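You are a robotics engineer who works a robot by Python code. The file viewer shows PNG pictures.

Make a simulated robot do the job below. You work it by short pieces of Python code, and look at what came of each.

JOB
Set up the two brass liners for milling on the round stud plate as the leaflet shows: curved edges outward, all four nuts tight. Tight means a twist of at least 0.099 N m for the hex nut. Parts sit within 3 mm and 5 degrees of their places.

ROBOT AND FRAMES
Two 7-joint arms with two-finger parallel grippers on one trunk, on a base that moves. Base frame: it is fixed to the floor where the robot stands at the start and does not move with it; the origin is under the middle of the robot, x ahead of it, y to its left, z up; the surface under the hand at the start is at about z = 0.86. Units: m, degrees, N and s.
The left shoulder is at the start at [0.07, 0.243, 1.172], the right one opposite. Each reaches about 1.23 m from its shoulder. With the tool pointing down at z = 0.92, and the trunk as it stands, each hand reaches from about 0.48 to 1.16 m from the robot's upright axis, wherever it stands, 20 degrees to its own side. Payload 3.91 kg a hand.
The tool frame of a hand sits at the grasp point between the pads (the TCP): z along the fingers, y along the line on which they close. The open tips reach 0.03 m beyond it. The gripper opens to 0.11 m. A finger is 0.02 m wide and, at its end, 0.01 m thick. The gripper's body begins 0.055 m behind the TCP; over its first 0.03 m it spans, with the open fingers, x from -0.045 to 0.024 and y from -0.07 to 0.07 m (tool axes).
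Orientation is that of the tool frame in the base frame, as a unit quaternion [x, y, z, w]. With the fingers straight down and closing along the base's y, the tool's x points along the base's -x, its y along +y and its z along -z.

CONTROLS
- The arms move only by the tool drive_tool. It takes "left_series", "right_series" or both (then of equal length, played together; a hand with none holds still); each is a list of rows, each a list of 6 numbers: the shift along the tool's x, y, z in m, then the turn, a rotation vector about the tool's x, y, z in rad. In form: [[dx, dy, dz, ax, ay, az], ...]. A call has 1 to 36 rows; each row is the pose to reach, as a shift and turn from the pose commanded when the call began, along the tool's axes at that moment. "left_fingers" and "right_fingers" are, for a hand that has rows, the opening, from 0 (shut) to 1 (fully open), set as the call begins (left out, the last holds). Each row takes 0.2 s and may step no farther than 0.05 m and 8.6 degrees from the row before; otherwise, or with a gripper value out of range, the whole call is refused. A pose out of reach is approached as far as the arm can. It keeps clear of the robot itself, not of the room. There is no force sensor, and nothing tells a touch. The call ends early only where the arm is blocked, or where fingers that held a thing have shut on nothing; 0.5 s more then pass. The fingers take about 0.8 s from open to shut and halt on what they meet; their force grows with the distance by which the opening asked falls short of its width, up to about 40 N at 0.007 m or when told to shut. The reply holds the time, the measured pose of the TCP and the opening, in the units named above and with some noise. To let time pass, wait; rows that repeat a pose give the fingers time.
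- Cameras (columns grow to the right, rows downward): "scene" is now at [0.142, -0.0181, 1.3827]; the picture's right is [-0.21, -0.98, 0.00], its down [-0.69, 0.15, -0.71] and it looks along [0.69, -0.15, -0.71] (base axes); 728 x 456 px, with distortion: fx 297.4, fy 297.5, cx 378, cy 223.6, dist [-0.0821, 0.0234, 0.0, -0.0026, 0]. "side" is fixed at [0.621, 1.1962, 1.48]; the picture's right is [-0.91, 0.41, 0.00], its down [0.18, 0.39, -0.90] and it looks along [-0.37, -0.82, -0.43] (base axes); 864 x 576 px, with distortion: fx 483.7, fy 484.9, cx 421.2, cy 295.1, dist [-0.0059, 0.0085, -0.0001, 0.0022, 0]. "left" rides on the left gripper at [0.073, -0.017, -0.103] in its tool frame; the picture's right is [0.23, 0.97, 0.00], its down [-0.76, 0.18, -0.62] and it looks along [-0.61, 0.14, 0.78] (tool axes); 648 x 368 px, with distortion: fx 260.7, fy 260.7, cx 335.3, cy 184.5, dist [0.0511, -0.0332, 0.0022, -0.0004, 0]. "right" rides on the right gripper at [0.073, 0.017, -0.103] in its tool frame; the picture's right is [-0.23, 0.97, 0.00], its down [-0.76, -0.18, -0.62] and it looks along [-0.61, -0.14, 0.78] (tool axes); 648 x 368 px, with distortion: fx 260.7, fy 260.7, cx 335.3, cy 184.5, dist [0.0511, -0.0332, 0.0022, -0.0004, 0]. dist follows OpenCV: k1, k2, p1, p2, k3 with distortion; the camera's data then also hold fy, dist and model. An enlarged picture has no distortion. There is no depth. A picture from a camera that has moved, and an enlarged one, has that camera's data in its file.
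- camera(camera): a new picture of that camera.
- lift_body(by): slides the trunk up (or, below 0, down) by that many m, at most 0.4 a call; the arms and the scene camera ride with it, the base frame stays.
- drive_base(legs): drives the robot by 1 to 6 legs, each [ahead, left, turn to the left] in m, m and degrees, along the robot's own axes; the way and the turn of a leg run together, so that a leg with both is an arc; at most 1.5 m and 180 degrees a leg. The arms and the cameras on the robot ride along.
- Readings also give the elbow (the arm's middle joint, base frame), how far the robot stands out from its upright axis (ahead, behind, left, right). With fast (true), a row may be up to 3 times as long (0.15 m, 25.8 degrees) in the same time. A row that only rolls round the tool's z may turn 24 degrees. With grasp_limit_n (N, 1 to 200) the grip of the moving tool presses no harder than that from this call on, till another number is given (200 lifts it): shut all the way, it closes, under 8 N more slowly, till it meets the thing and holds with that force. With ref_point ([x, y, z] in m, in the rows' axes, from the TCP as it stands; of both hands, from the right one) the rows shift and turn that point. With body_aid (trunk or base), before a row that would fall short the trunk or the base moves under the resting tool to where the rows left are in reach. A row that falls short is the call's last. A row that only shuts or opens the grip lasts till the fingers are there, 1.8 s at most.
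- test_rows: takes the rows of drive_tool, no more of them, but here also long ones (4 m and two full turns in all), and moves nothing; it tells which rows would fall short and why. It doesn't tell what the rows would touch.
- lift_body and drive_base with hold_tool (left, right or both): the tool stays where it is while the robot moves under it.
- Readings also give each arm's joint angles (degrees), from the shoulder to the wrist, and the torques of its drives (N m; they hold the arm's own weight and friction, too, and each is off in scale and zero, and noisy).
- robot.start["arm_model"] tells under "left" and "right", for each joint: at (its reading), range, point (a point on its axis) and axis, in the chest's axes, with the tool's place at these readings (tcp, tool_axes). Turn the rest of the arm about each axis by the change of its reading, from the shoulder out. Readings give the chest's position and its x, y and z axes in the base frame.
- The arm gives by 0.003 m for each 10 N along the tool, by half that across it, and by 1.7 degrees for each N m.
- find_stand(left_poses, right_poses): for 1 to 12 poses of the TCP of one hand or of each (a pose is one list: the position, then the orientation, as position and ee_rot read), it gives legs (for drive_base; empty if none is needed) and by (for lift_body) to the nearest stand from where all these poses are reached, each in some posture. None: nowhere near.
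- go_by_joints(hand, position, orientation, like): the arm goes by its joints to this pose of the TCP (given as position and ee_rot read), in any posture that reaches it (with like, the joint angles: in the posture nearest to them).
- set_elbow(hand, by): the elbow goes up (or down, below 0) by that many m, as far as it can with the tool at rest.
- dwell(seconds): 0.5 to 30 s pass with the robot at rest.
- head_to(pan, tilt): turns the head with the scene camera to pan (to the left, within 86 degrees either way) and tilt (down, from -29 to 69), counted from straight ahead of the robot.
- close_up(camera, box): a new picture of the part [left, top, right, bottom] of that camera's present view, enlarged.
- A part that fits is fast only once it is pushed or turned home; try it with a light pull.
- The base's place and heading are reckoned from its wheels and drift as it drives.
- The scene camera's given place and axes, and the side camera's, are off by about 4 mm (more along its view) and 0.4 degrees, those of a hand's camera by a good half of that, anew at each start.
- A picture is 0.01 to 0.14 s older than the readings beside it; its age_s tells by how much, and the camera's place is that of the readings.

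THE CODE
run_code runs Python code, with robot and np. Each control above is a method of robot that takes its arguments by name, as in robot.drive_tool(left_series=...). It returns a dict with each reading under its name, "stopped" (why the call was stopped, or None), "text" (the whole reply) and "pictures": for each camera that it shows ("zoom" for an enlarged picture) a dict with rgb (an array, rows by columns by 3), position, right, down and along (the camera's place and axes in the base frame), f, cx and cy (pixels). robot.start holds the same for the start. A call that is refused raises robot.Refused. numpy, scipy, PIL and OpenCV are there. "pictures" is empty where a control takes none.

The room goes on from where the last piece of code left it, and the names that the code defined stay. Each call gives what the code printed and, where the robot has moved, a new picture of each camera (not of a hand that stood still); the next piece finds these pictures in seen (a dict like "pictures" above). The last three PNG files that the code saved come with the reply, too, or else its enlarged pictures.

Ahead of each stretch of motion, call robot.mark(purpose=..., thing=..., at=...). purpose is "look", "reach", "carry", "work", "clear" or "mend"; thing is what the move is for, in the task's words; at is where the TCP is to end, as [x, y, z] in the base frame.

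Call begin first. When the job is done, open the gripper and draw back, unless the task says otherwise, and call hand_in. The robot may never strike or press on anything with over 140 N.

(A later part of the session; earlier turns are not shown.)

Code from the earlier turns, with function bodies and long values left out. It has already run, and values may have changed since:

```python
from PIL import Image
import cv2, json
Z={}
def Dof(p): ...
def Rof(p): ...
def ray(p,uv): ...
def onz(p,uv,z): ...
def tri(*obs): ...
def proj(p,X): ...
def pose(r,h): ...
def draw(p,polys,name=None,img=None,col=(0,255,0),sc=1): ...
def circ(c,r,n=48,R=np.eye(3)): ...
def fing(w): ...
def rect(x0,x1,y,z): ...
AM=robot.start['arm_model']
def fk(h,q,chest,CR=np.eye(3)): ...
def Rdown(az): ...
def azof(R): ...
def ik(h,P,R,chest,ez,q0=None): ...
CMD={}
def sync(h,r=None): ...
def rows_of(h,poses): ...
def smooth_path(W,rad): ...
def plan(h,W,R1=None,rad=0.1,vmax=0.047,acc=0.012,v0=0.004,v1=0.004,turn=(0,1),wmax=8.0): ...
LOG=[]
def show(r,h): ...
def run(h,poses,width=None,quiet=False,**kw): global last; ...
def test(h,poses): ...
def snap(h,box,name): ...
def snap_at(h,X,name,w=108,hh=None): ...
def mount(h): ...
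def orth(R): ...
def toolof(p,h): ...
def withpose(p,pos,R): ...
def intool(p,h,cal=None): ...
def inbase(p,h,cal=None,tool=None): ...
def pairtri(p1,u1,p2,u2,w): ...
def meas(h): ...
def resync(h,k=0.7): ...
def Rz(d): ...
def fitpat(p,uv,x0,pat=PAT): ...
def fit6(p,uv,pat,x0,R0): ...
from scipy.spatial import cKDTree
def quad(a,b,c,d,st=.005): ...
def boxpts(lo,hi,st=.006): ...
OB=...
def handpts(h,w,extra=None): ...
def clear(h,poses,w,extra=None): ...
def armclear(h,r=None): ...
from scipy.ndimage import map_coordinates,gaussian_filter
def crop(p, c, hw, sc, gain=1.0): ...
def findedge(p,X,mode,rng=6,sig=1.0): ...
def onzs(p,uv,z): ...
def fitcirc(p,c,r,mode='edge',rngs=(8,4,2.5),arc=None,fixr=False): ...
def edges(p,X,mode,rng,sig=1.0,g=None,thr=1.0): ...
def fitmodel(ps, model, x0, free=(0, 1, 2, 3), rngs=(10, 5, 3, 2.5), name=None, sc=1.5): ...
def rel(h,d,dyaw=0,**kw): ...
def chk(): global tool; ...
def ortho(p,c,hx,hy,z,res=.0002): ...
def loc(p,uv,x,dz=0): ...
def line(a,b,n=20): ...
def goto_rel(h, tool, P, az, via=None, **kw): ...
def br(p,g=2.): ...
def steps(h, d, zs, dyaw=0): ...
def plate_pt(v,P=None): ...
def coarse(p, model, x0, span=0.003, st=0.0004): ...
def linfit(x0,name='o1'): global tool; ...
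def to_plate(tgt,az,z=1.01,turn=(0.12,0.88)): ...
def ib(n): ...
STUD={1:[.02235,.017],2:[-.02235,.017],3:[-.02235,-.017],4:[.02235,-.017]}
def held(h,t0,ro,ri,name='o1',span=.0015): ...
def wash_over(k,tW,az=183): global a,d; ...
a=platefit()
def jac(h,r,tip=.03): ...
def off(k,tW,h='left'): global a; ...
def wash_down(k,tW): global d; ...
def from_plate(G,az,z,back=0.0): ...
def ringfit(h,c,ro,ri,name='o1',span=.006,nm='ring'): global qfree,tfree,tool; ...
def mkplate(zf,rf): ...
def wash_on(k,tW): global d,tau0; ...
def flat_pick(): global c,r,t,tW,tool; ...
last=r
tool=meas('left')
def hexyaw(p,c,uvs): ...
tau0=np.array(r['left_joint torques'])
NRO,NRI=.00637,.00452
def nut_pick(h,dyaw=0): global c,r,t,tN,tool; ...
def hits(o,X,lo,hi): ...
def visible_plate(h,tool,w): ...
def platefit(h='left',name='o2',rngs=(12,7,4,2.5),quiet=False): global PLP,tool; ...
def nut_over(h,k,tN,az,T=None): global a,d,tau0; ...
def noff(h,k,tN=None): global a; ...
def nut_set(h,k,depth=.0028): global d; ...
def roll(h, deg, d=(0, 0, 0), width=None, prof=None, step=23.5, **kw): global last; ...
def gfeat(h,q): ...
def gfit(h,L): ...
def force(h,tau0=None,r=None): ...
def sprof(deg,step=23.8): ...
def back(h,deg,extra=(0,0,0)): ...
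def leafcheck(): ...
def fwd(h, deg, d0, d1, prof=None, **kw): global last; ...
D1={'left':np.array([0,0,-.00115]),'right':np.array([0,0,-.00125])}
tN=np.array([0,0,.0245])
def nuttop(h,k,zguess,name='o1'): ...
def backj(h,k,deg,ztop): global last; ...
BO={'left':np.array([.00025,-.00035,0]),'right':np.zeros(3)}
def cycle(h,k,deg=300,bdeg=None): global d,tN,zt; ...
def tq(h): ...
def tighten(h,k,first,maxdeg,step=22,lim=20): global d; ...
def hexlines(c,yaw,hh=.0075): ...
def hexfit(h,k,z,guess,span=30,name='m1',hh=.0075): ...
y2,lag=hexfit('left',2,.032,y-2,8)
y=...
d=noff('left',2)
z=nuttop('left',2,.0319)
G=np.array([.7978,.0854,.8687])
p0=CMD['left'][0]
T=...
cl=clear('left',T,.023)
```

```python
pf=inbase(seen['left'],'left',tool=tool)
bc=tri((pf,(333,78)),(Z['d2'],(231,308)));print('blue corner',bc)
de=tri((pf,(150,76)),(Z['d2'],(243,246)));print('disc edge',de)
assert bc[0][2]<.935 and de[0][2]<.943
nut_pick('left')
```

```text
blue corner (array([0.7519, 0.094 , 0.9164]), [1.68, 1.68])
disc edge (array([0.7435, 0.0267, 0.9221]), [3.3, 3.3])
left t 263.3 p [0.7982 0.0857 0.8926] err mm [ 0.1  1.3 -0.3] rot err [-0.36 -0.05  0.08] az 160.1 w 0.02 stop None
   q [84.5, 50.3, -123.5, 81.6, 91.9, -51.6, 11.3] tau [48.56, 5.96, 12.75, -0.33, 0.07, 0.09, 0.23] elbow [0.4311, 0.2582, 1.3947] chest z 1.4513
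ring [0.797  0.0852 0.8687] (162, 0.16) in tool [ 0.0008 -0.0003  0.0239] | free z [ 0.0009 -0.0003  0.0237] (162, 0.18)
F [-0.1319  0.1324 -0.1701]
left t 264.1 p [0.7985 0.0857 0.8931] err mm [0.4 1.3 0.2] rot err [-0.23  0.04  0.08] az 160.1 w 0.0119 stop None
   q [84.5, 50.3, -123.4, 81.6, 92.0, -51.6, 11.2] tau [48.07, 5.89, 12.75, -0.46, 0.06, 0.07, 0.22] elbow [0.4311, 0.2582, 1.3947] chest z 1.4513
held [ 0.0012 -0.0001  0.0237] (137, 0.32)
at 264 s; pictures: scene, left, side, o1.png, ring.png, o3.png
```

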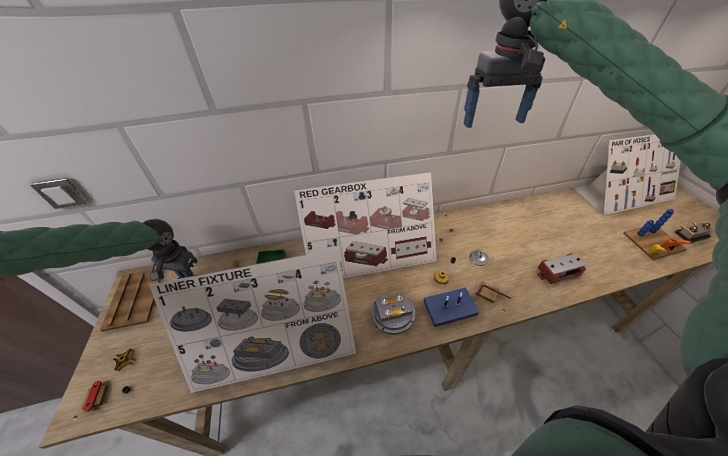

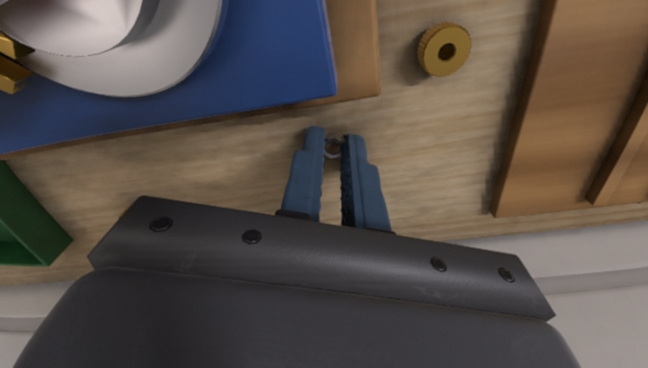

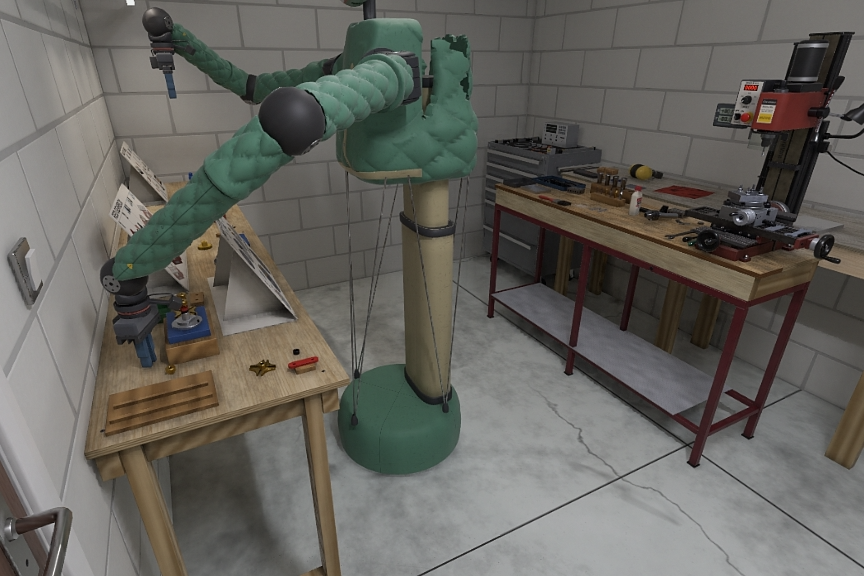

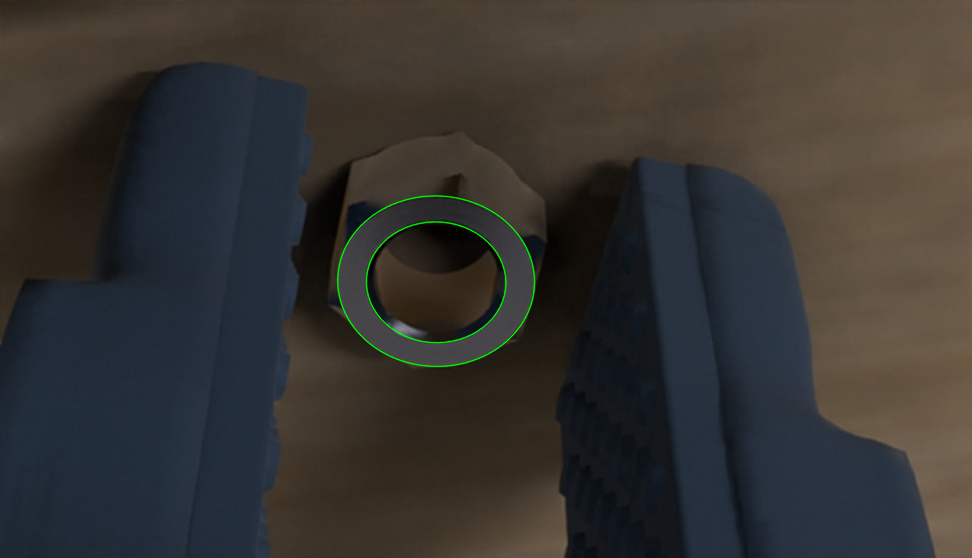

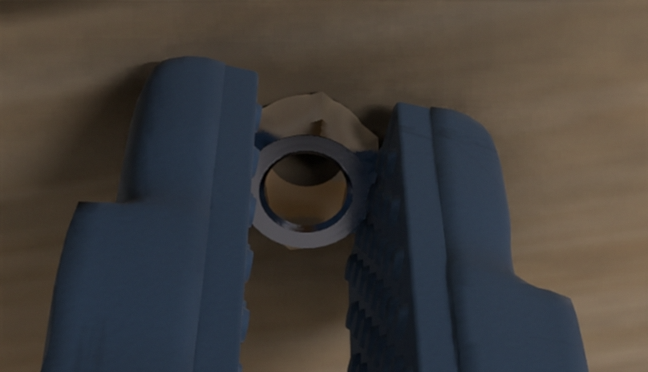

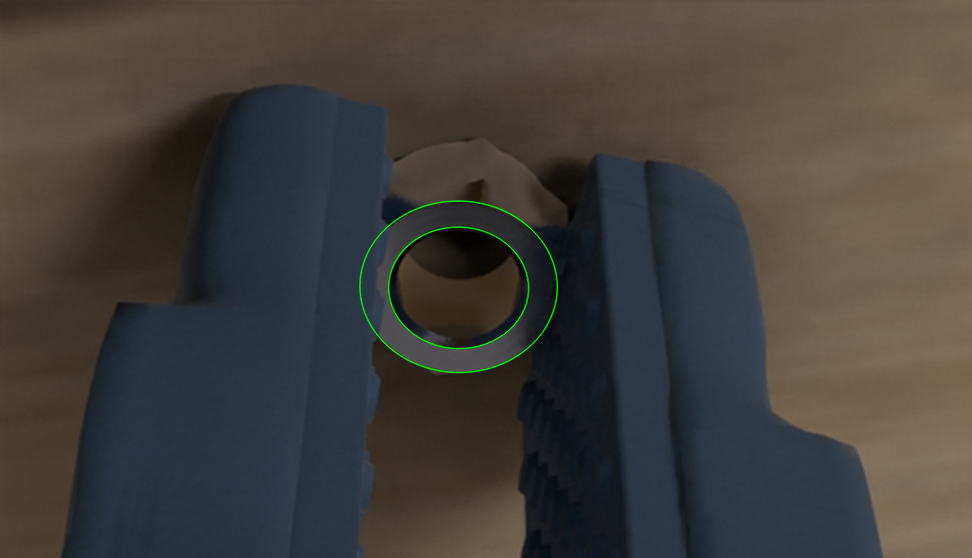

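```python
OB['geneva']=np.vstack([boxpts([.652,-.06,.86],[.762,.11,.905]),boxpts([.66,-.05,.9],[.755,.097,.918]),boxpts([.665,-.05,.915],[.748,.085,.93]),boxpts([.68,-.05,.93],[.745,.075,.94]),boxpts([.69,-.02,.93],[.725,.062,.987])])
OB['leaf']=quad([.447,.009,.86],[.464,-.411,.86],[.617,-.4045,1.123],[.597,.018,1.123])
KD={k:cKDTree(v) for k,v in OB.items()}
def nut_over(h,k,tN,az,T=None):
    global a,d,tau0
    robot.mark(purpose='carry',thing='nut',at=plate_pt(STUD[k]+[.039+.0245]).tolist())
    tgt=plate_pt(STUD[k]+[.032+.007+.0067])-Rdown(az)@tN
    T=T(tgt);cl=clear(h,T,.013);tt=test(h,T);print(len(T),cl,tt);assert min(v[0] for v in cl.values())>6 and tt.startswith('every')
    r=run(h,T);print(armclear(h));tau0=np.array(r[h+'_joint torques'])
    a=platefit(h);t=held(h,tN,NRO,NRI)
    d=plate_pt(STUD[k]+[.032],a)-(tool[0]+tool[1]@(t+[0,0,.0067]));print('offset',d)
    draw(inbase(Z['ring'],h,tool=tool),[circ(plate_pt(STUD[k]+[z],a),rr) for z,rr in[(.032,.003),(.0243,.0039)]]+[circ(tool[0]+tool[1]@t,rr) for rr in(NRO,NRI)],'o1',sc=1.5)
    return t
resync('left',.6);p0=CMD['left'][0]
tN=nut_over('left',3,tN,228,lambda g:plan('left',[p0+[0,0,.09],[.765,.085,1.225],[g[0]-.005,g[1]-.005,1.225],g+[0,0,.05],g],Rdown(228),rad=[.04,.15,.13,.04],turn=(.15,.88),acc=.012,v1=.002))
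```

```text
30 {'leaf': (72, [0.63, -0.369, 1.225]), 'geneva': (13, [0.798, 0.085, 0.895]), 'wall': (67, [0.798, 0.085, 0.94])} every row is in reach
left t 271.1 p [ 0.5774 -0.5555  0.9498] err mm [-1.1  0.7 -1.8] rot err [ 0.35 -0.22 -0.1 ] az 227.9 w 0.0119 stop None
   q [90.7, 2.4, -124.9, 102.2, 81.5, -55.9, 149.6] tau [49.97, 2.93, 13.73, 2.0, 0.05, 0.1, 0.15] elbow [0.6105, -0.1438, 1.433] chest z 1.4448
{'leaf': 109, 'red': 268, 'geneva': 441, 'wall': 280, 'blue': 240, 'switch': 518}
plate [ 0.5598 -0.5352  0.8821 92.9841] (178, 0.08)
held [ 0.0011 -0.0001  0.0237] (130, 0.3)
offset [ 0.0007 -0.0002 -0.0052]
at 271 s; pictures: scene, left, side, o2.png, ring.png, o1.png
```

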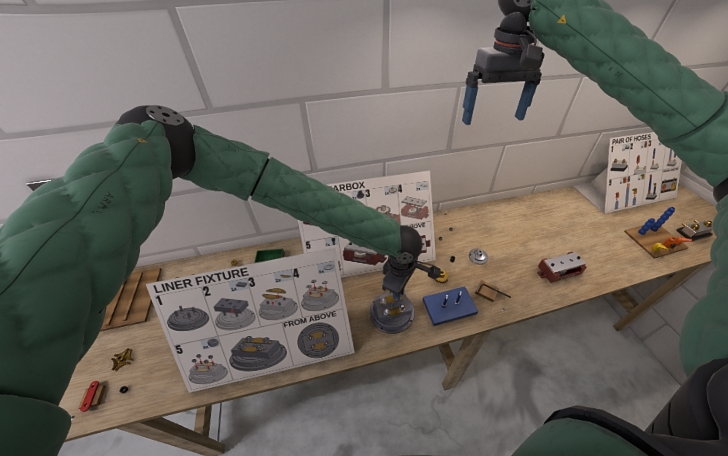

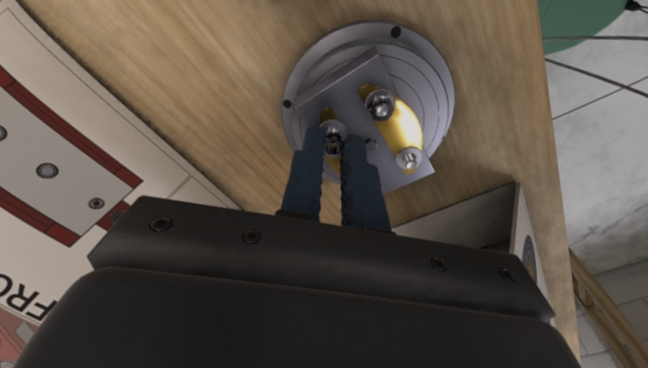

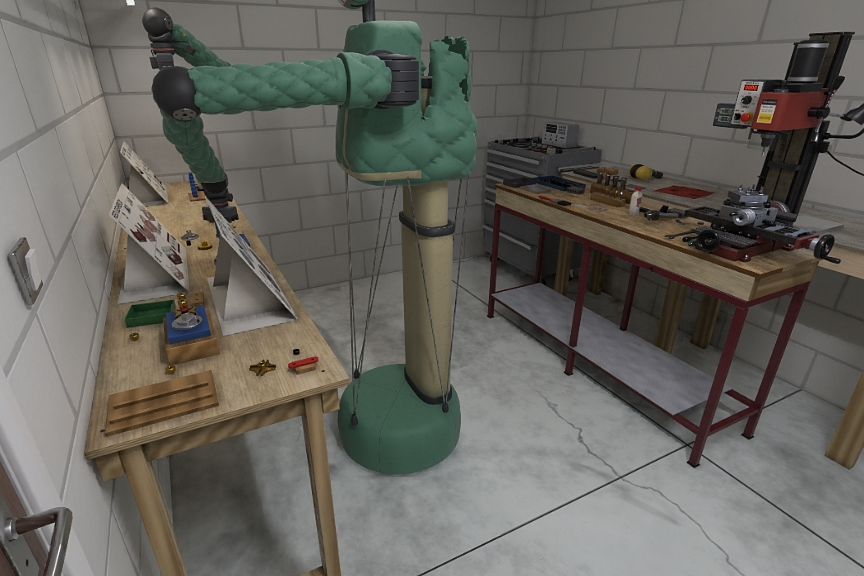

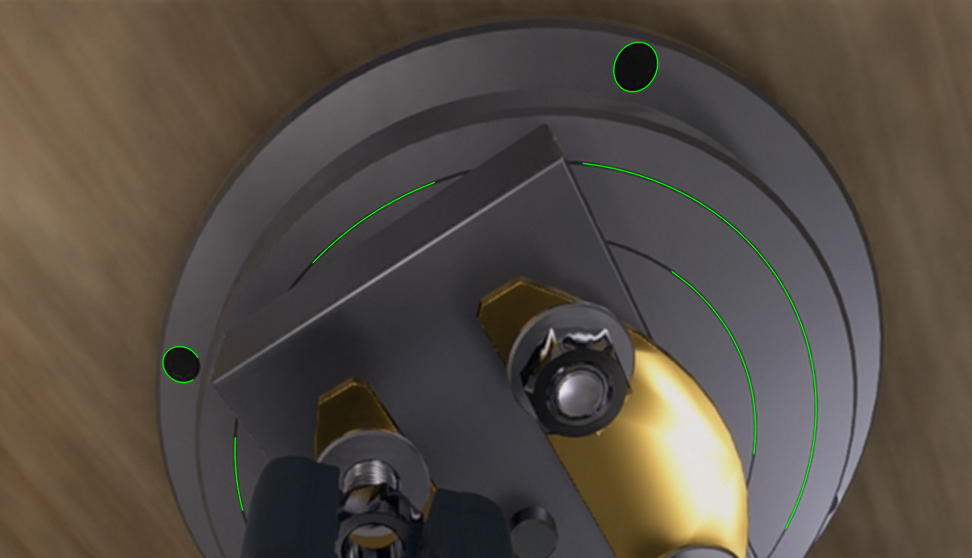

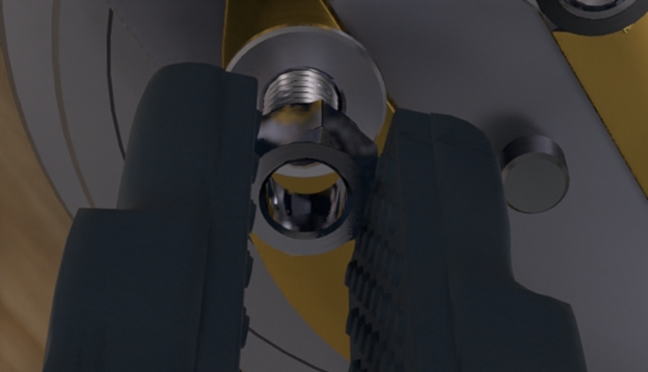

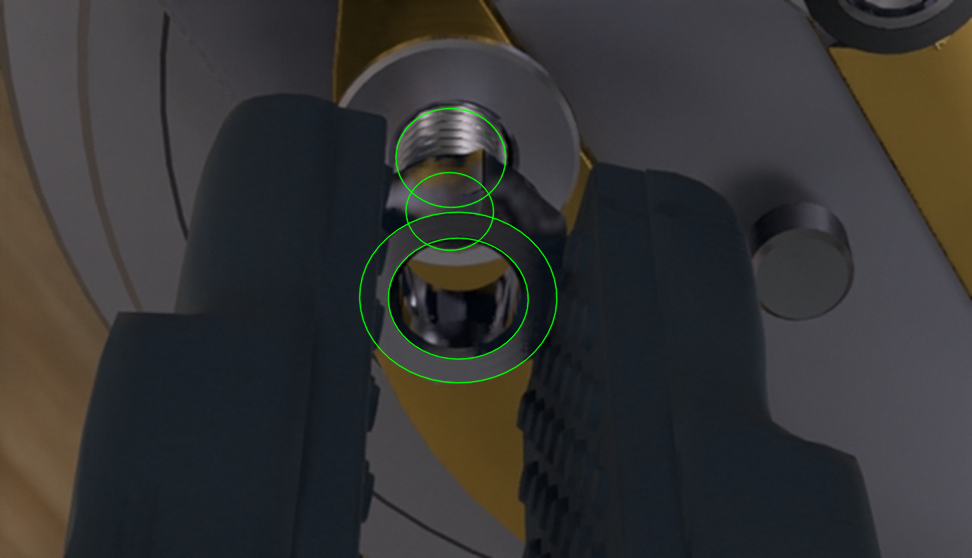

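```python
def roll_about(h,deg,e,d,prof):
    global last
    p,R=CMD[h];dt=R.T@np.array(d,float);e=np.r_[e[:2],0]
    rows=[list(map(float,np.r_[e-Rz(x)@e+dt*x/deg,0,0,np.radians(x)])) for x in prof]
    r=robot.drive_tool(**{h+'_series':rows});last=r;LOG.append({k:v for k,v in r.items() if k!='pictures'})
    CMD[h]=(p+R@np.array(rows[-1][:3]),R@Rz(deg))
    if r['stopped']:
        print(r['text']);sync(h);raise RuntimeError('stopped')
    return r
def nut_set(h,k,depth=.0018):
    global d
    p,R=CMD[h];dz=d[2]+.0018
    run(h,[(p+np.r_[d[:2]*.8,dz*.5],R),(p+np.r_[d[:2],dz],R)],quiet=True)
    d=noff(h,k);assert np.linalg.norm(d[:2])<.0016
    p,R=CMD[h]
    run(h,[(p+np.r_[d[:2]*.85,z],R) for z in(-.0003,d[2],d[2]-depth)],quiet=True);d=noff(h,k)
def pull(h,k):
    global d
    F=force(h,tau0);p,R=CMD[h];up=(F[2]+4)*.00027;z0=d[2]
    run(h,[(p+np.r_[F[:2]*.00012,up*.6],R),(p+np.r_[F[:2]*.00015,up],R)],quiet=True);d=noff(h,k)
    return z0-d[2]
robot.mark(purpose='work',thing='second nut',at=plate_pt(STUD[3]+[.032+.0245]).tolist())
nut_set('left',3)
assert np.linalg.norm(d[:2])<.0008 and 2<force('left')[2]<13
prof=np.r_[8,20,36,np.linspace(56,286,11),300]
r=roll_about('left',300,tN,np.r_[d[:2]*.7,-.0004],prof);d=noff('left',3)
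assert d[2]>.0004
print('rise under pull',pull('left',3));held('left',tN,NRO,NRI);
```

```text
t 271.8 stud-nut mm [ 0.02 -0.26 -2.42] F [ 0.7 -0.8 -1. ] tau7 0.2 w 0.0119 az 227.9 q7 149.5 plate [ 0.5598 -0.536   0.8825 92.9778] elbow z 1.4267
t 272.5 stud-nut mm [-0.07  0.1  -1.01] F [ 1.4 -1.6  5.8] tau7 0.12 w 0.0119 az 227.9 q7 149.6 plate [ 0.5598 -0.5362  0.8829 93.0125] elbow z 1.4298
t 276.0 stud-nut mm [-0.18 -0.06  0.15] F [0.1 0.7 7.1] tau7 0.15 w 0.0119 az 287.9 q7 -149.8 plate [ 0.5602 -0.5354  0.8822 92.8911] elbow z 1.4667
Traceback (most recent call last):
  File "code90", line 28, in <module>
    assert d[2]>.0004
           ^^^^^^^^^^
AssertionError
at 276 s; pictures: scene, left, side, pl.png, o2.png
```

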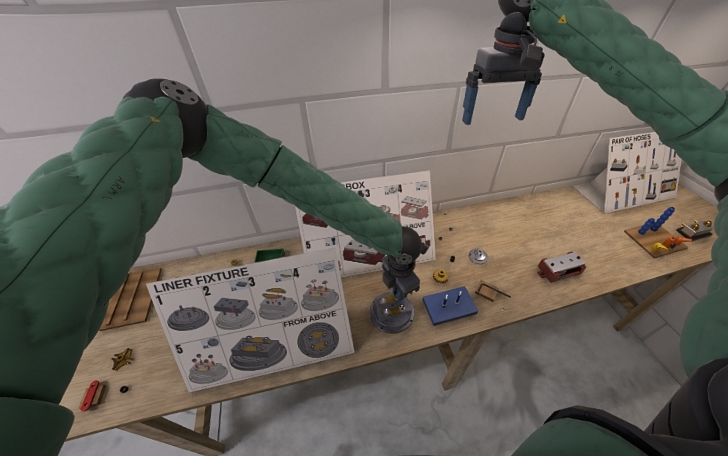

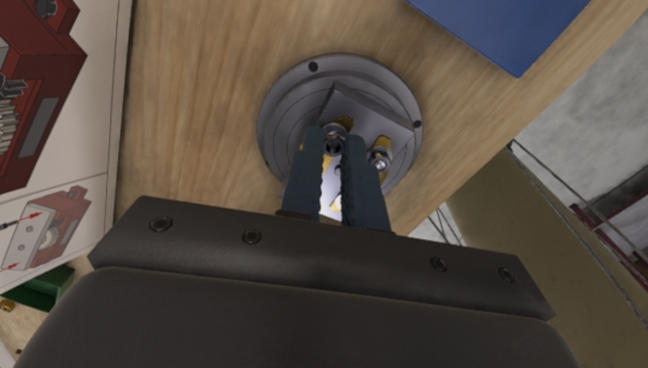

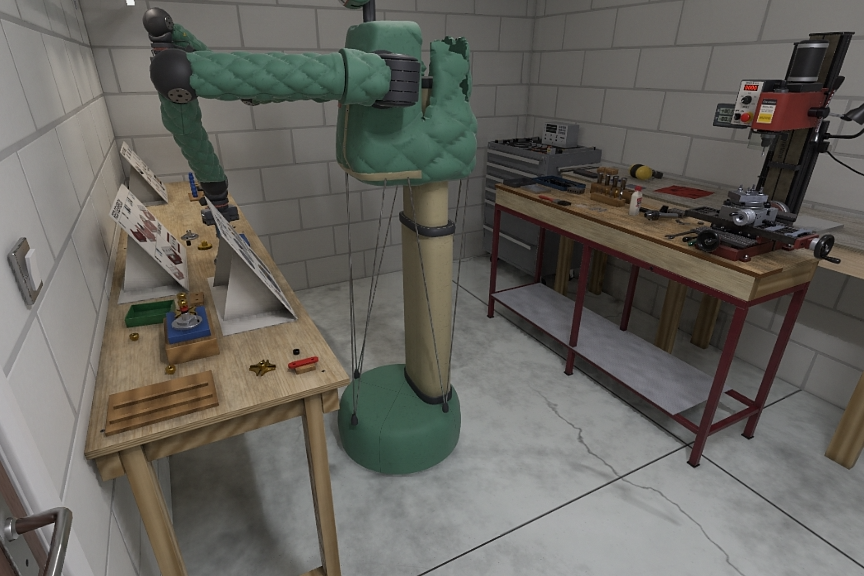

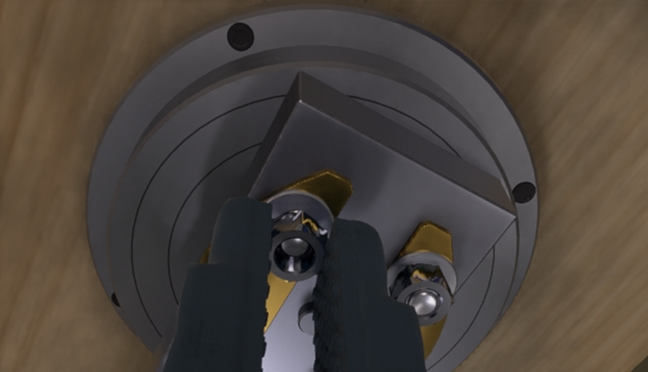

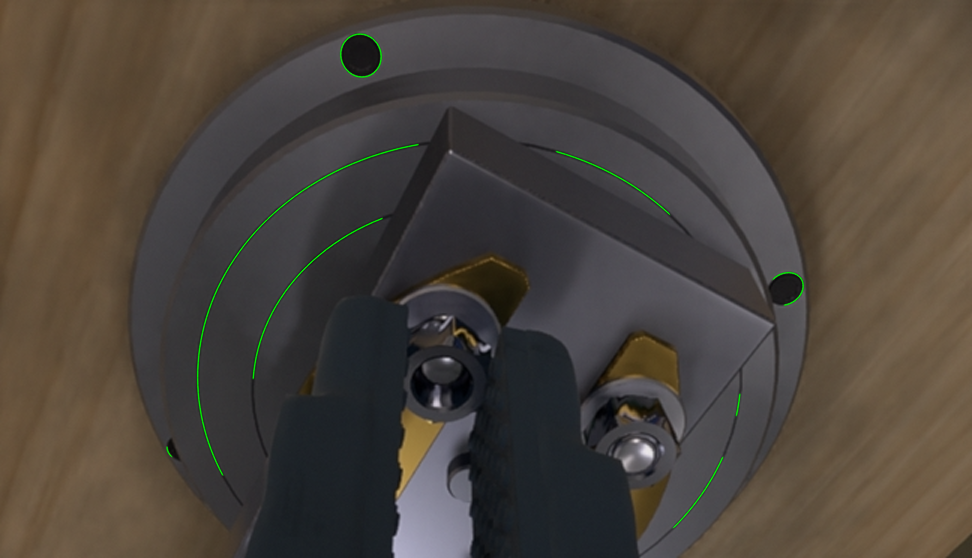

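```python
rise=pull('left',3);print('rise',rise);assert rise<.0004 and force('left')[2]<-1
r=run('left',[CMD['left']],width=.0215,quiet=True);tN=np.array([0,0,.0245]);zt=.0378
r=backj('left',3,300,zt);d=noff('left',3);zt=nuttop('left',3,zt);print(armclear('left'))
hexfit('left',3,zt,azof(tool[1]),10);
```

```text
t 276.6 stud-nut mm [-0.12 -0.08  0.15] F [ 1.9 -1.  -1.2] tau7 0.2 w 0.0119 az 287.9 q7 -149.6 plate [ 0.5603 -0.5354  0.8822 92.8854] elbow z 1.4667
rise -9.2204278900887e-07
t 285.2 stud-nut mm [-0.85 -0.19  0.96] F [-0.  -0.4 -0.6] tau7 0.11 w 0.0209 az 227.9 q7 149.9 plate [ 0.5603 -0.5358  0.8821 92.9959] elbow z 1.4461
ring [ 0.5782 -0.5574  0.9199] (162, 0.21) in tool [0.001  0.0005 0.0244] | free z [0.001  0.0005 0.0245] (162, 0.21)
nut top over plate mm: by axis 37.34, by size 37.79
{'leaf': 112, 'red': 263, 'geneva': 458, 'wall': 281, 'blue': 237, 'switch': 537}
nut yaw 228.4 (mod 60: 48.4), lag 0.5
at 285 s; pictures: scene, left, side, o1.png, hx.png, m1.png
```

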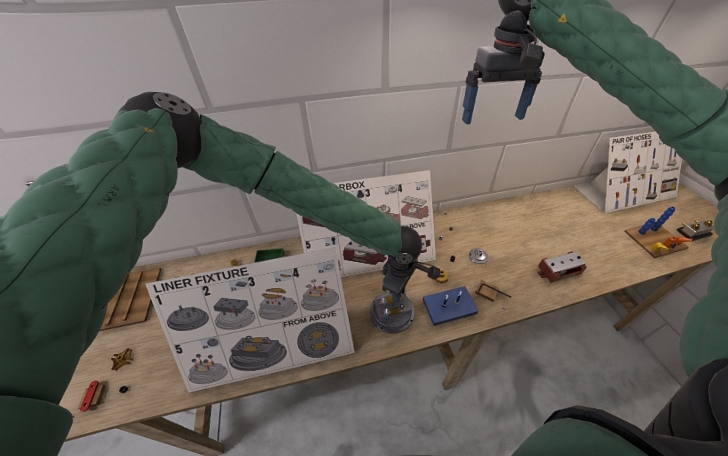

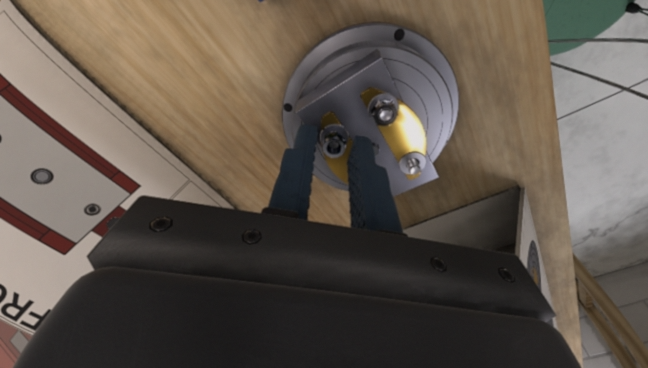

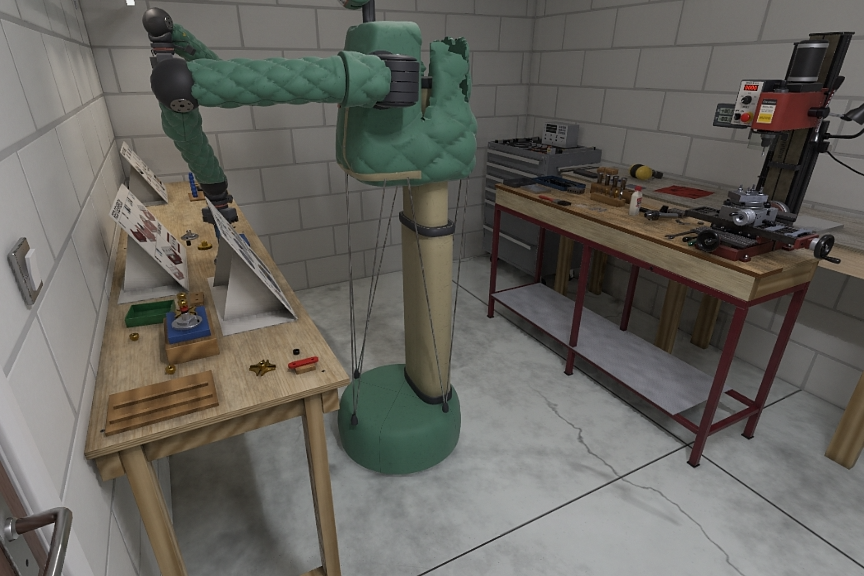

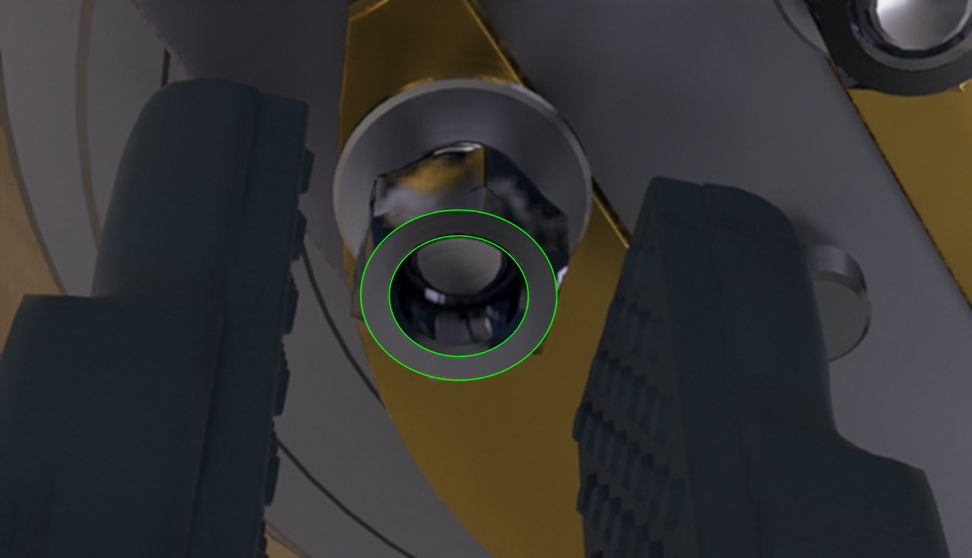

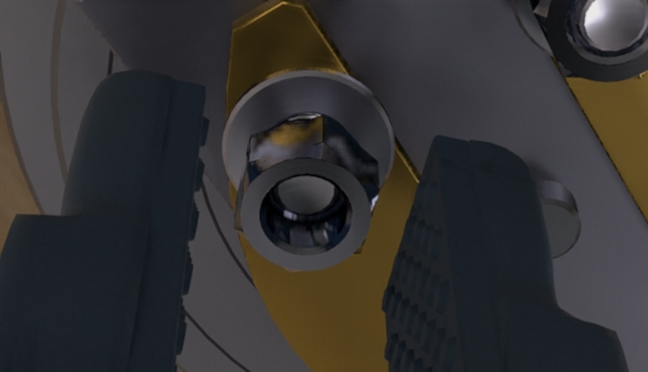

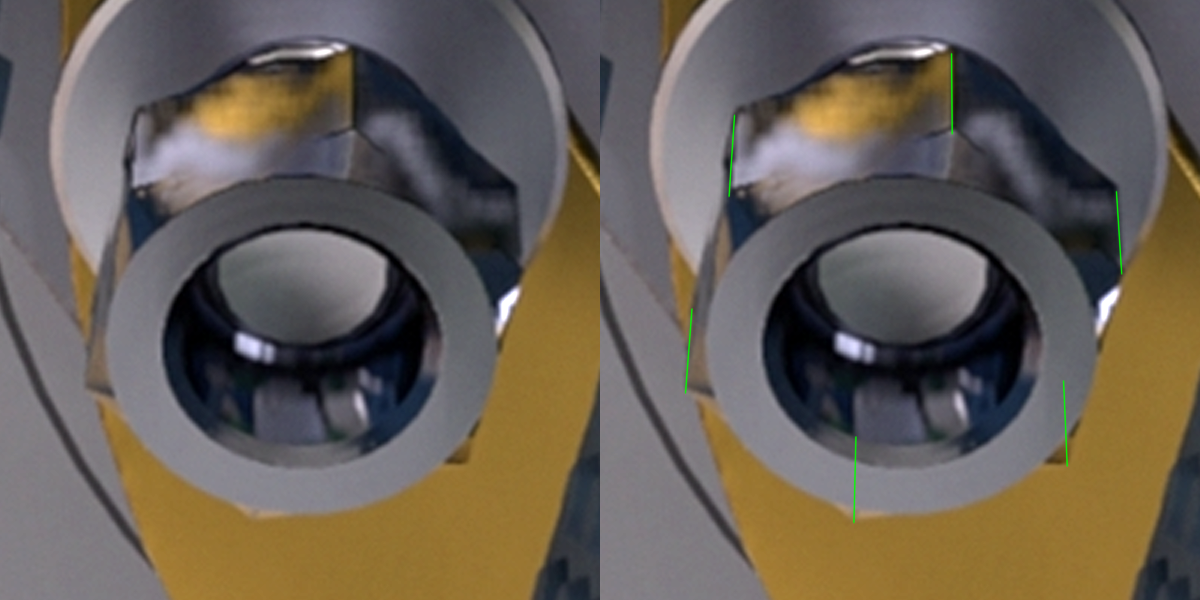

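```python
BO['left']=np.array([-.0002,-.0004,0]);D1['left']=np.array([.0001,.0002,-.0012]);zt=.0374
for i in range(4): cycle('left',3)
print(zt,D1)
```

```text
t 288.9 stud-nut mm [ 0.22 -0.59  2.1 ] F [ 1.6  1.8 -0.4] tau7 0.3 w 0.012 az 287.7 q7 -149.9 plate [ 0.5597 -0.5356  0.8821 92.8251] elbow z 1.4679
t 297.5 stud-nut mm [0.4  0.14 2.74] F [ 0.6 -0.6 -1.4] tau7 0.15 w 0.0215 az 227.8 q7 149.7 plate [ 0.5595 -0.5365  0.8823 92.9543] elbow z 1.4491
ring [ 0.5776 -0.5579  0.9186] (161, 0.23) in tool [-0.0004 -0.0001  0.0241] | free z [-0.0001 -0.0002  0.0236] (161, 0.14)
nut top over plate mm: by axis 36.42, by size 36.87
112
t 301.1 stud-nut mm [ 0.03 -0.26  3.06] F [ 2.  -2.1  3.8] tau7 0.23 w 0.012 az 287.9 q7 -149.6 plate [ 0.5601 -0.5367  0.8822 92.9373] elbow z 1.467
t 309.7 stud-nut mm [-0.12 -0.52  3.11] F [ 0.5  0.1 -0.5] tau7 0.18 w 0.0211 az 228.1 q7 150.1 plate [ 0.5592 -0.5359  0.8821 92.9612] elbow z 1.4435
ring [ 0.5774 -0.5573  0.9174] (162, 0.22) in tool [ 0.0004 -0.0002  0.0247] | free z [ 0.0006 -0.0003  0.0244] (162, 0.2)
nut top over plate mm: by axis 35.44, by size 35.64
109
t 313.3 stud-nut mm [0.01 0.06 4.67] F [ 4.  -1.  -1.5] tau7 0.16 w 0.012 az 287.8 q7 -149.8 plate [ 0.5603 -0.5365  0.8818 92.9021] elbow z 1.4647
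t 322.1 stud-nut mm [-0.38 -0.78  4.67] F [ 0.2 -0.5 -1.8] tau7 0.15 w 0.0212 az 228.0 q7 149.6 plate [ 0.5588 -0.5359  0.8825 92.9886] elbow z 1.4485
ring [ 0.5769 -0.5573  0.9168] (160, 0.23) in tool [ 0.0009 -0.0002  0.0242] | free z [ 0.0012 -0.0002  0.0237] (161, 0.17)
nut top over plate mm: by axis 34.33, by size 34.87
109
t 325.9 stud-nut mm [-0.08  0.23  5.18] F [1.7 2.8 4.4] tau7 0.23 w 0.012 az 287.9 q7 -149.6 plate [ 0.5604 -0.5352  0.8826 92.8831] elbow z 1.4624
t 334.4 stud-nut mm [ 0.1  -0.34  5.44] F [ 0.4 -0.4 -0.3] tau7 0.19 w 0.0208 az 228.1 q7 149.9 plate [ 0.5598 -0.5358  0.882  92.9687] elbow z 1.4418
ring [ 0.5778 -0.5573  0.9153] (160, 0.22) in tool [ 0.0002 -0.0002  0.0245] | free z [ 0.0006 -0.0003  0.0239] (159, 0.19)
nut top over plate mm: by axis 33.22, by size 33.82
107
0.033258170119919106 {'left': array([ 0.0006,  0.0003, -0.0008]), 'right': array([ 0.    ,  0.    , -0.0013])}
at 334 s; pictures: scene, left, side, o2.png, ring.png, o1.png
```

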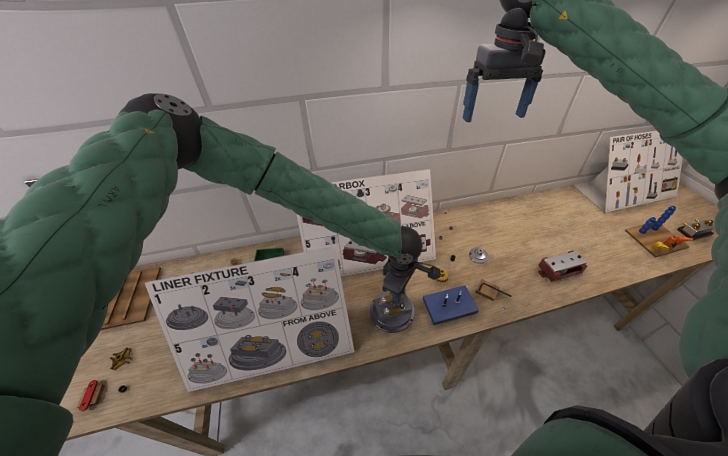

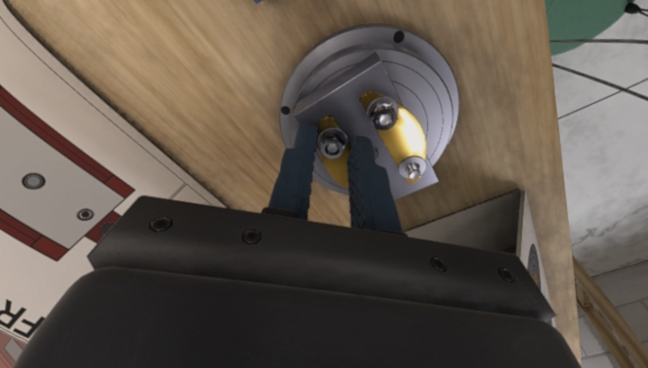

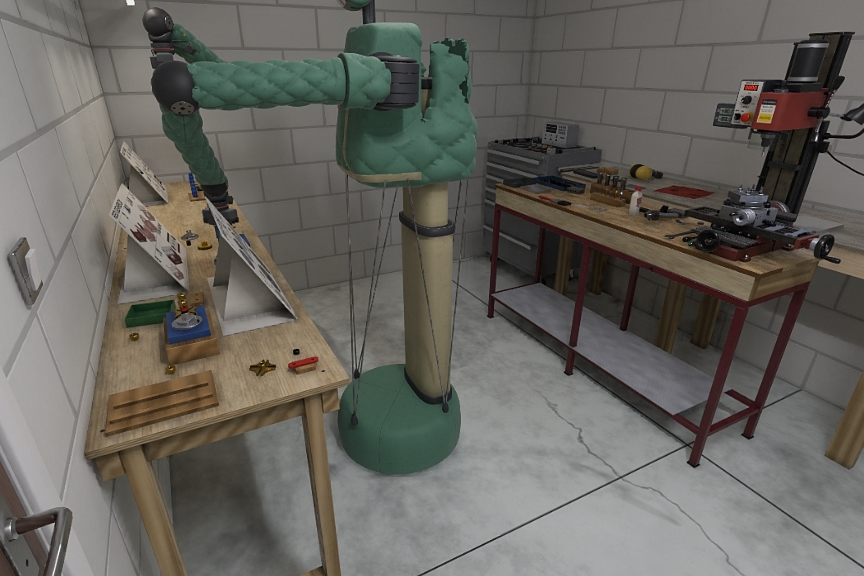

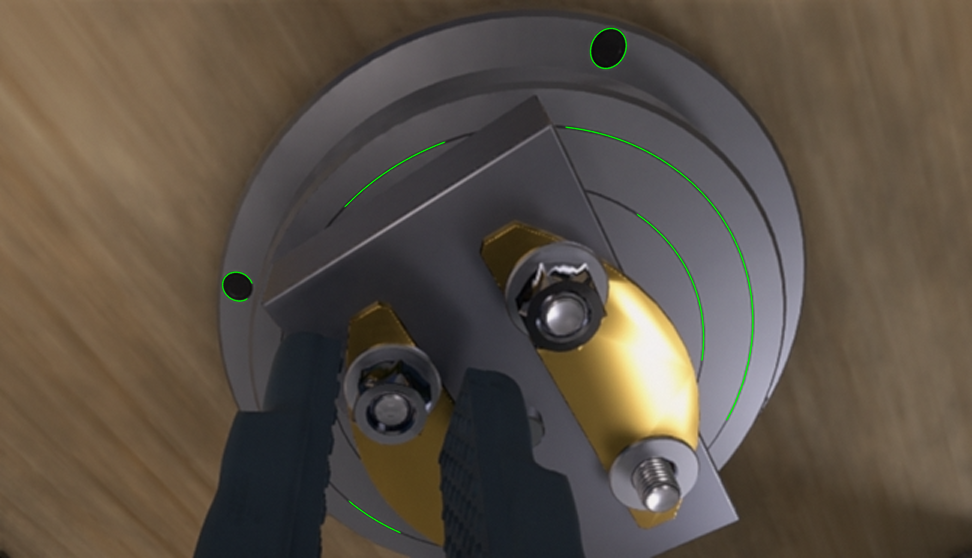

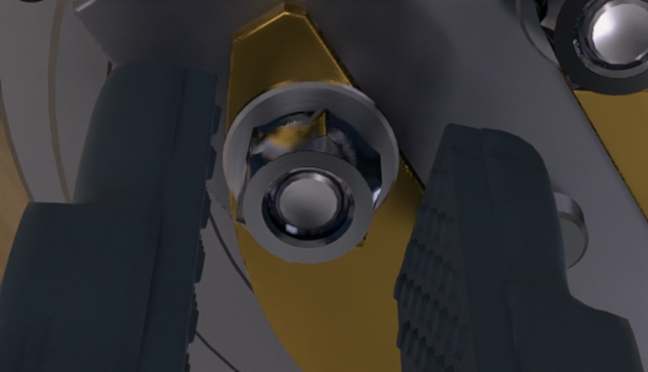

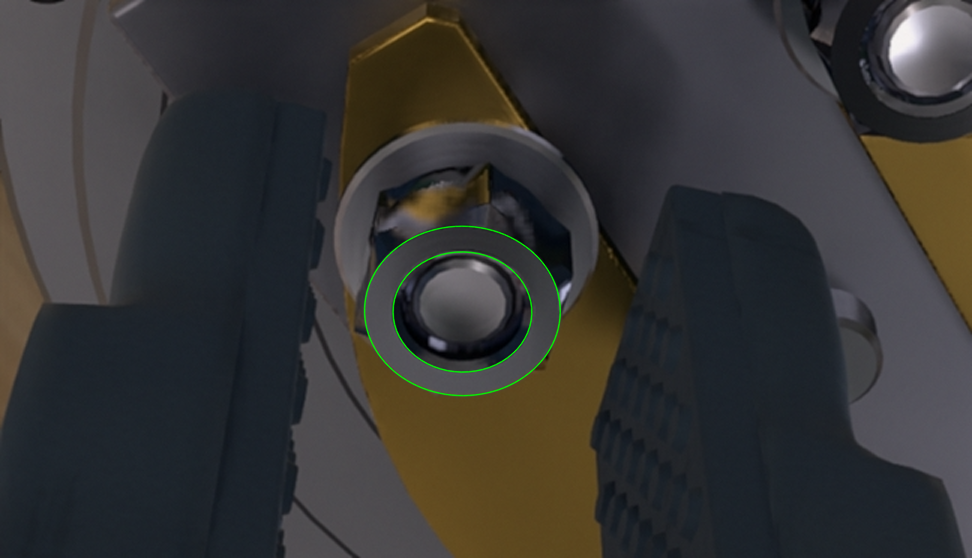

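```python
def tighten(h,k,first,maxdeg,step=9):
    global d
    e=np.r_[d[:2],0];d0=e*.9 if np.linalg.norm(e)>.0006 else np.zeros(3)
    r=fwd(h,first,d0,(0,0,-.00125*first/360));tot=first;prev=0
    while True:
        print(tot,'twist %.2f'%tq(h),'w',last[h+'_width'],'F',force(h,tau0).round(1),'q7',last[h+'_joint angles'][6])
        if (tq(h)>.15 and prev>.12) or tq(h)>.24 or last[h+'_width']>.0126 or tot>=maxdeg: break
        prev=tq(h);s=min(step if prev<.12 else 4,maxdeg-tot);roll(h,s,prof=[s]);tot+=s
    d=noff(h,k);hexfit(h,k,.032,azof(tool[1])+8,10);return tot
cycle('left',3,300,120)
tot=tighten('left',3,60,135)
```

```text
t 338.1 stud-nut mm [ 0.29 -0.6   6.17] F [-0.7  0.9  0.8] tau7 0.15 w 0.0119 az 288.3 q7 -149.6 plate [ 0.5597 -0.5363  0.8821 92.9933] elbow z 1.4636
t 342.4 stud-nut mm [-0.05  0.67  6.61] F [ 0.5 -0.1  0.2] tau7 0.16 w 0.0211 az 48.1 q7 -30.1 plate [ 0.5602 -0.5355  0.8826 92.9767] elbow z 1.4459
ring [ 0.5784 -0.557   0.9149] (157, 0.33) in tool [ 0.0005 -0.0005  0.0244] | free z [ 0.0007 -0.0005  0.0241] (156, 0.33)
nut top over plate mm: by axis 32.11, by size 32.49
109
60 twist 0.35 w 0.0135 F [ 4.3 -1.7 -0.5] q7 -89.5
t 344.4 stud-nut mm [ 0.42 -0.17  6.54] F [ 4.3 -1.7 -0.5] tau7 -0.16 w 0.0135 az 348.0 q7 -89.5 plate [ 0.5606 -0.5358  0.8827 92.7489] elbow z 1.4599
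nut yaw 350.5 (mod 60: 50.5), lag 2.5
at 344 s; pictures: scene, left, side, o2.png, hx.png, m1.png
```

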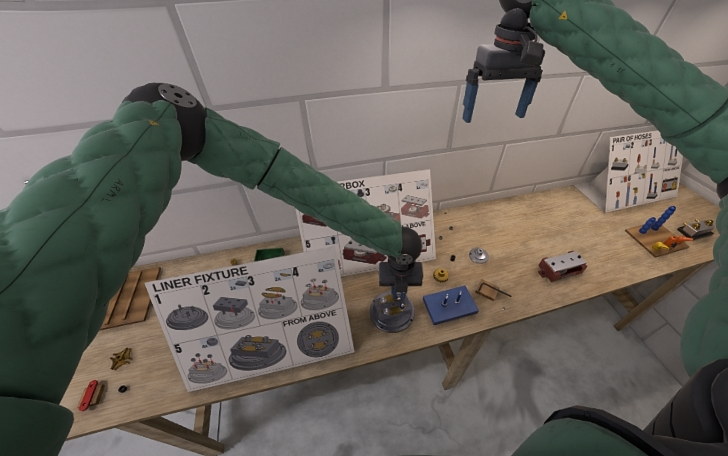

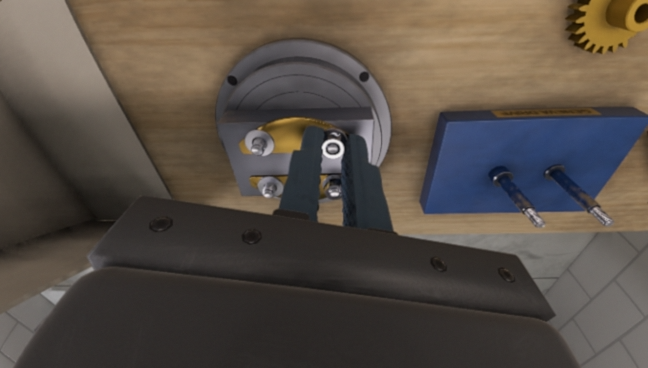

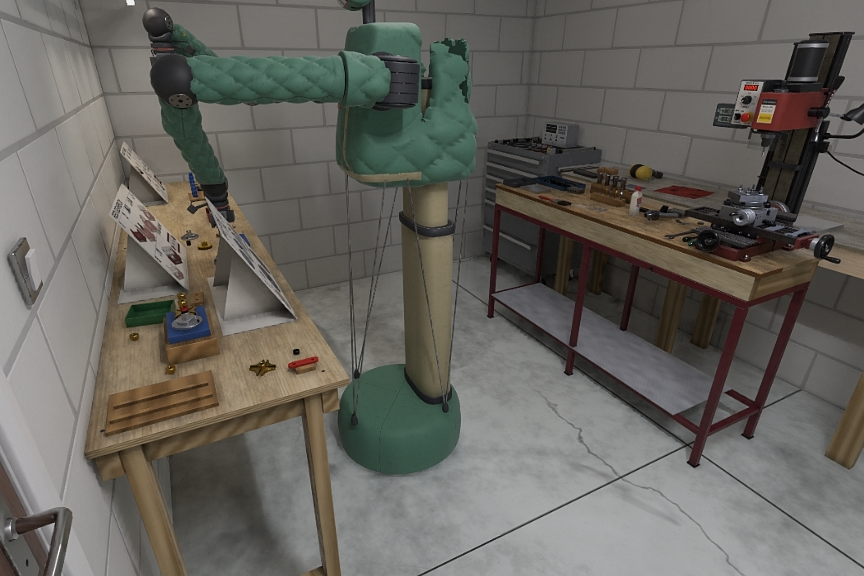

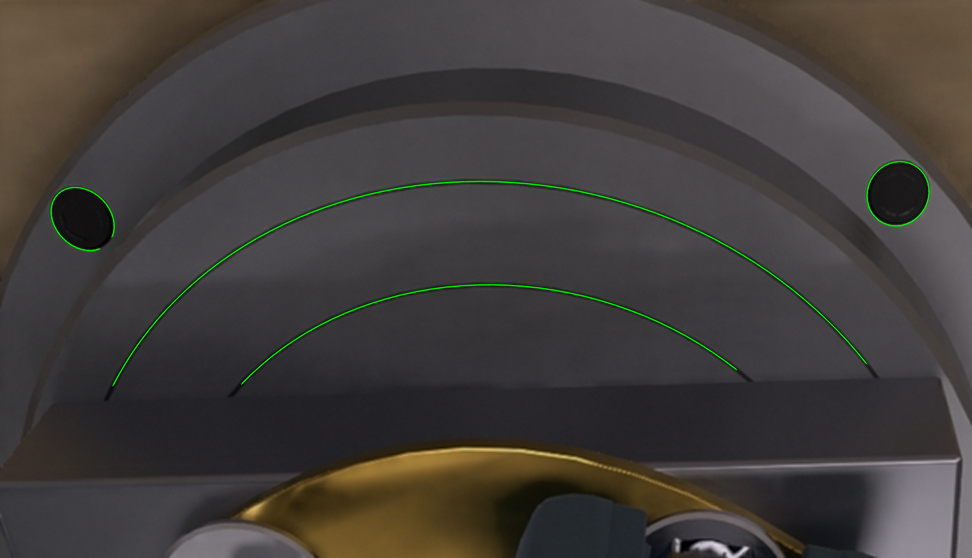

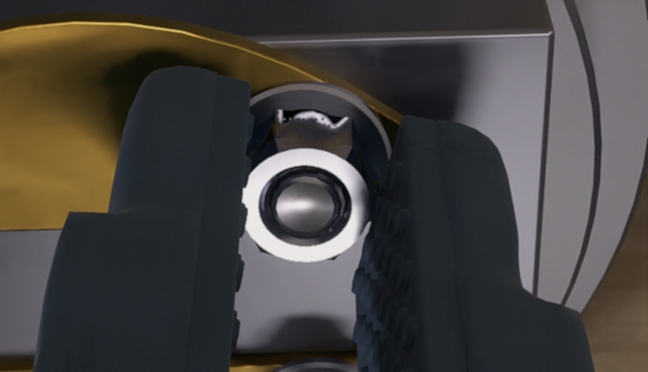

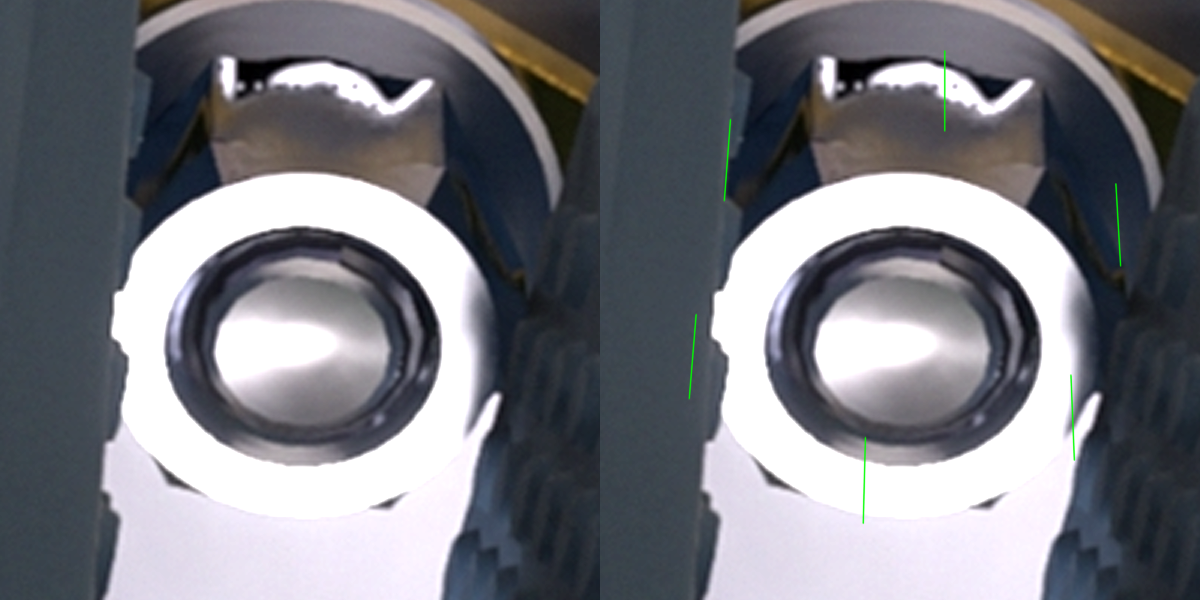

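```python
for cam in ['scene','side','right']:
    p=robot.camera(camera=cam)['pictures'][cam];Z[cam]=p
    Image.fromarray(cv2.resize(p['rgb'],None,fx=1.6,fy=1.6,interpolation=cv2.INTER_CUBIC)).save('v_'+cam+'.png')
print(list(KD.keys()),{k:(t.data.min(0).round(3),t.data.max(0).round(3)) for k,t in KD.items()})
print(AM['right']['range'])
```

```text
['leaf', 'red', 'geneva', 'wall', 'blue', 'switch'] {'leaf': (array([ 0.447, -0.411,  0.86 ]), array([0.617, 0.018, 1.123])), 'red': (array([ 0.714, -0.724,  0.86 ]), array([ 0.867, -0.301,  1.123])), 'geneva': (array([ 0.652, -0.06 ,  0.86 ]), array([0.762, 0.11 , 0.987])), 'wall': (array([ 0.893, -1.2  ,  0.86 ]), array([0.975, 0.6  , 1.6  ])), 'blue': (array([ 0.53, -0.73,  0.86]), array([ 0.548, -0.675,  0.937])), 'switch': (array([0.876, 0.255, 1.147]), array([0.91 , 0.35 , 1.245]))}
[[-66.0, 170.0], [-23.0, 147.0], [-147.0, 147.0], [2.0, 144.0], [-164.0, 164.0], [-115.0, 115.0], [-172.0, 172.0]]
at 344 s; pictures: v_scene.png, v_side.png, v_right.png
```

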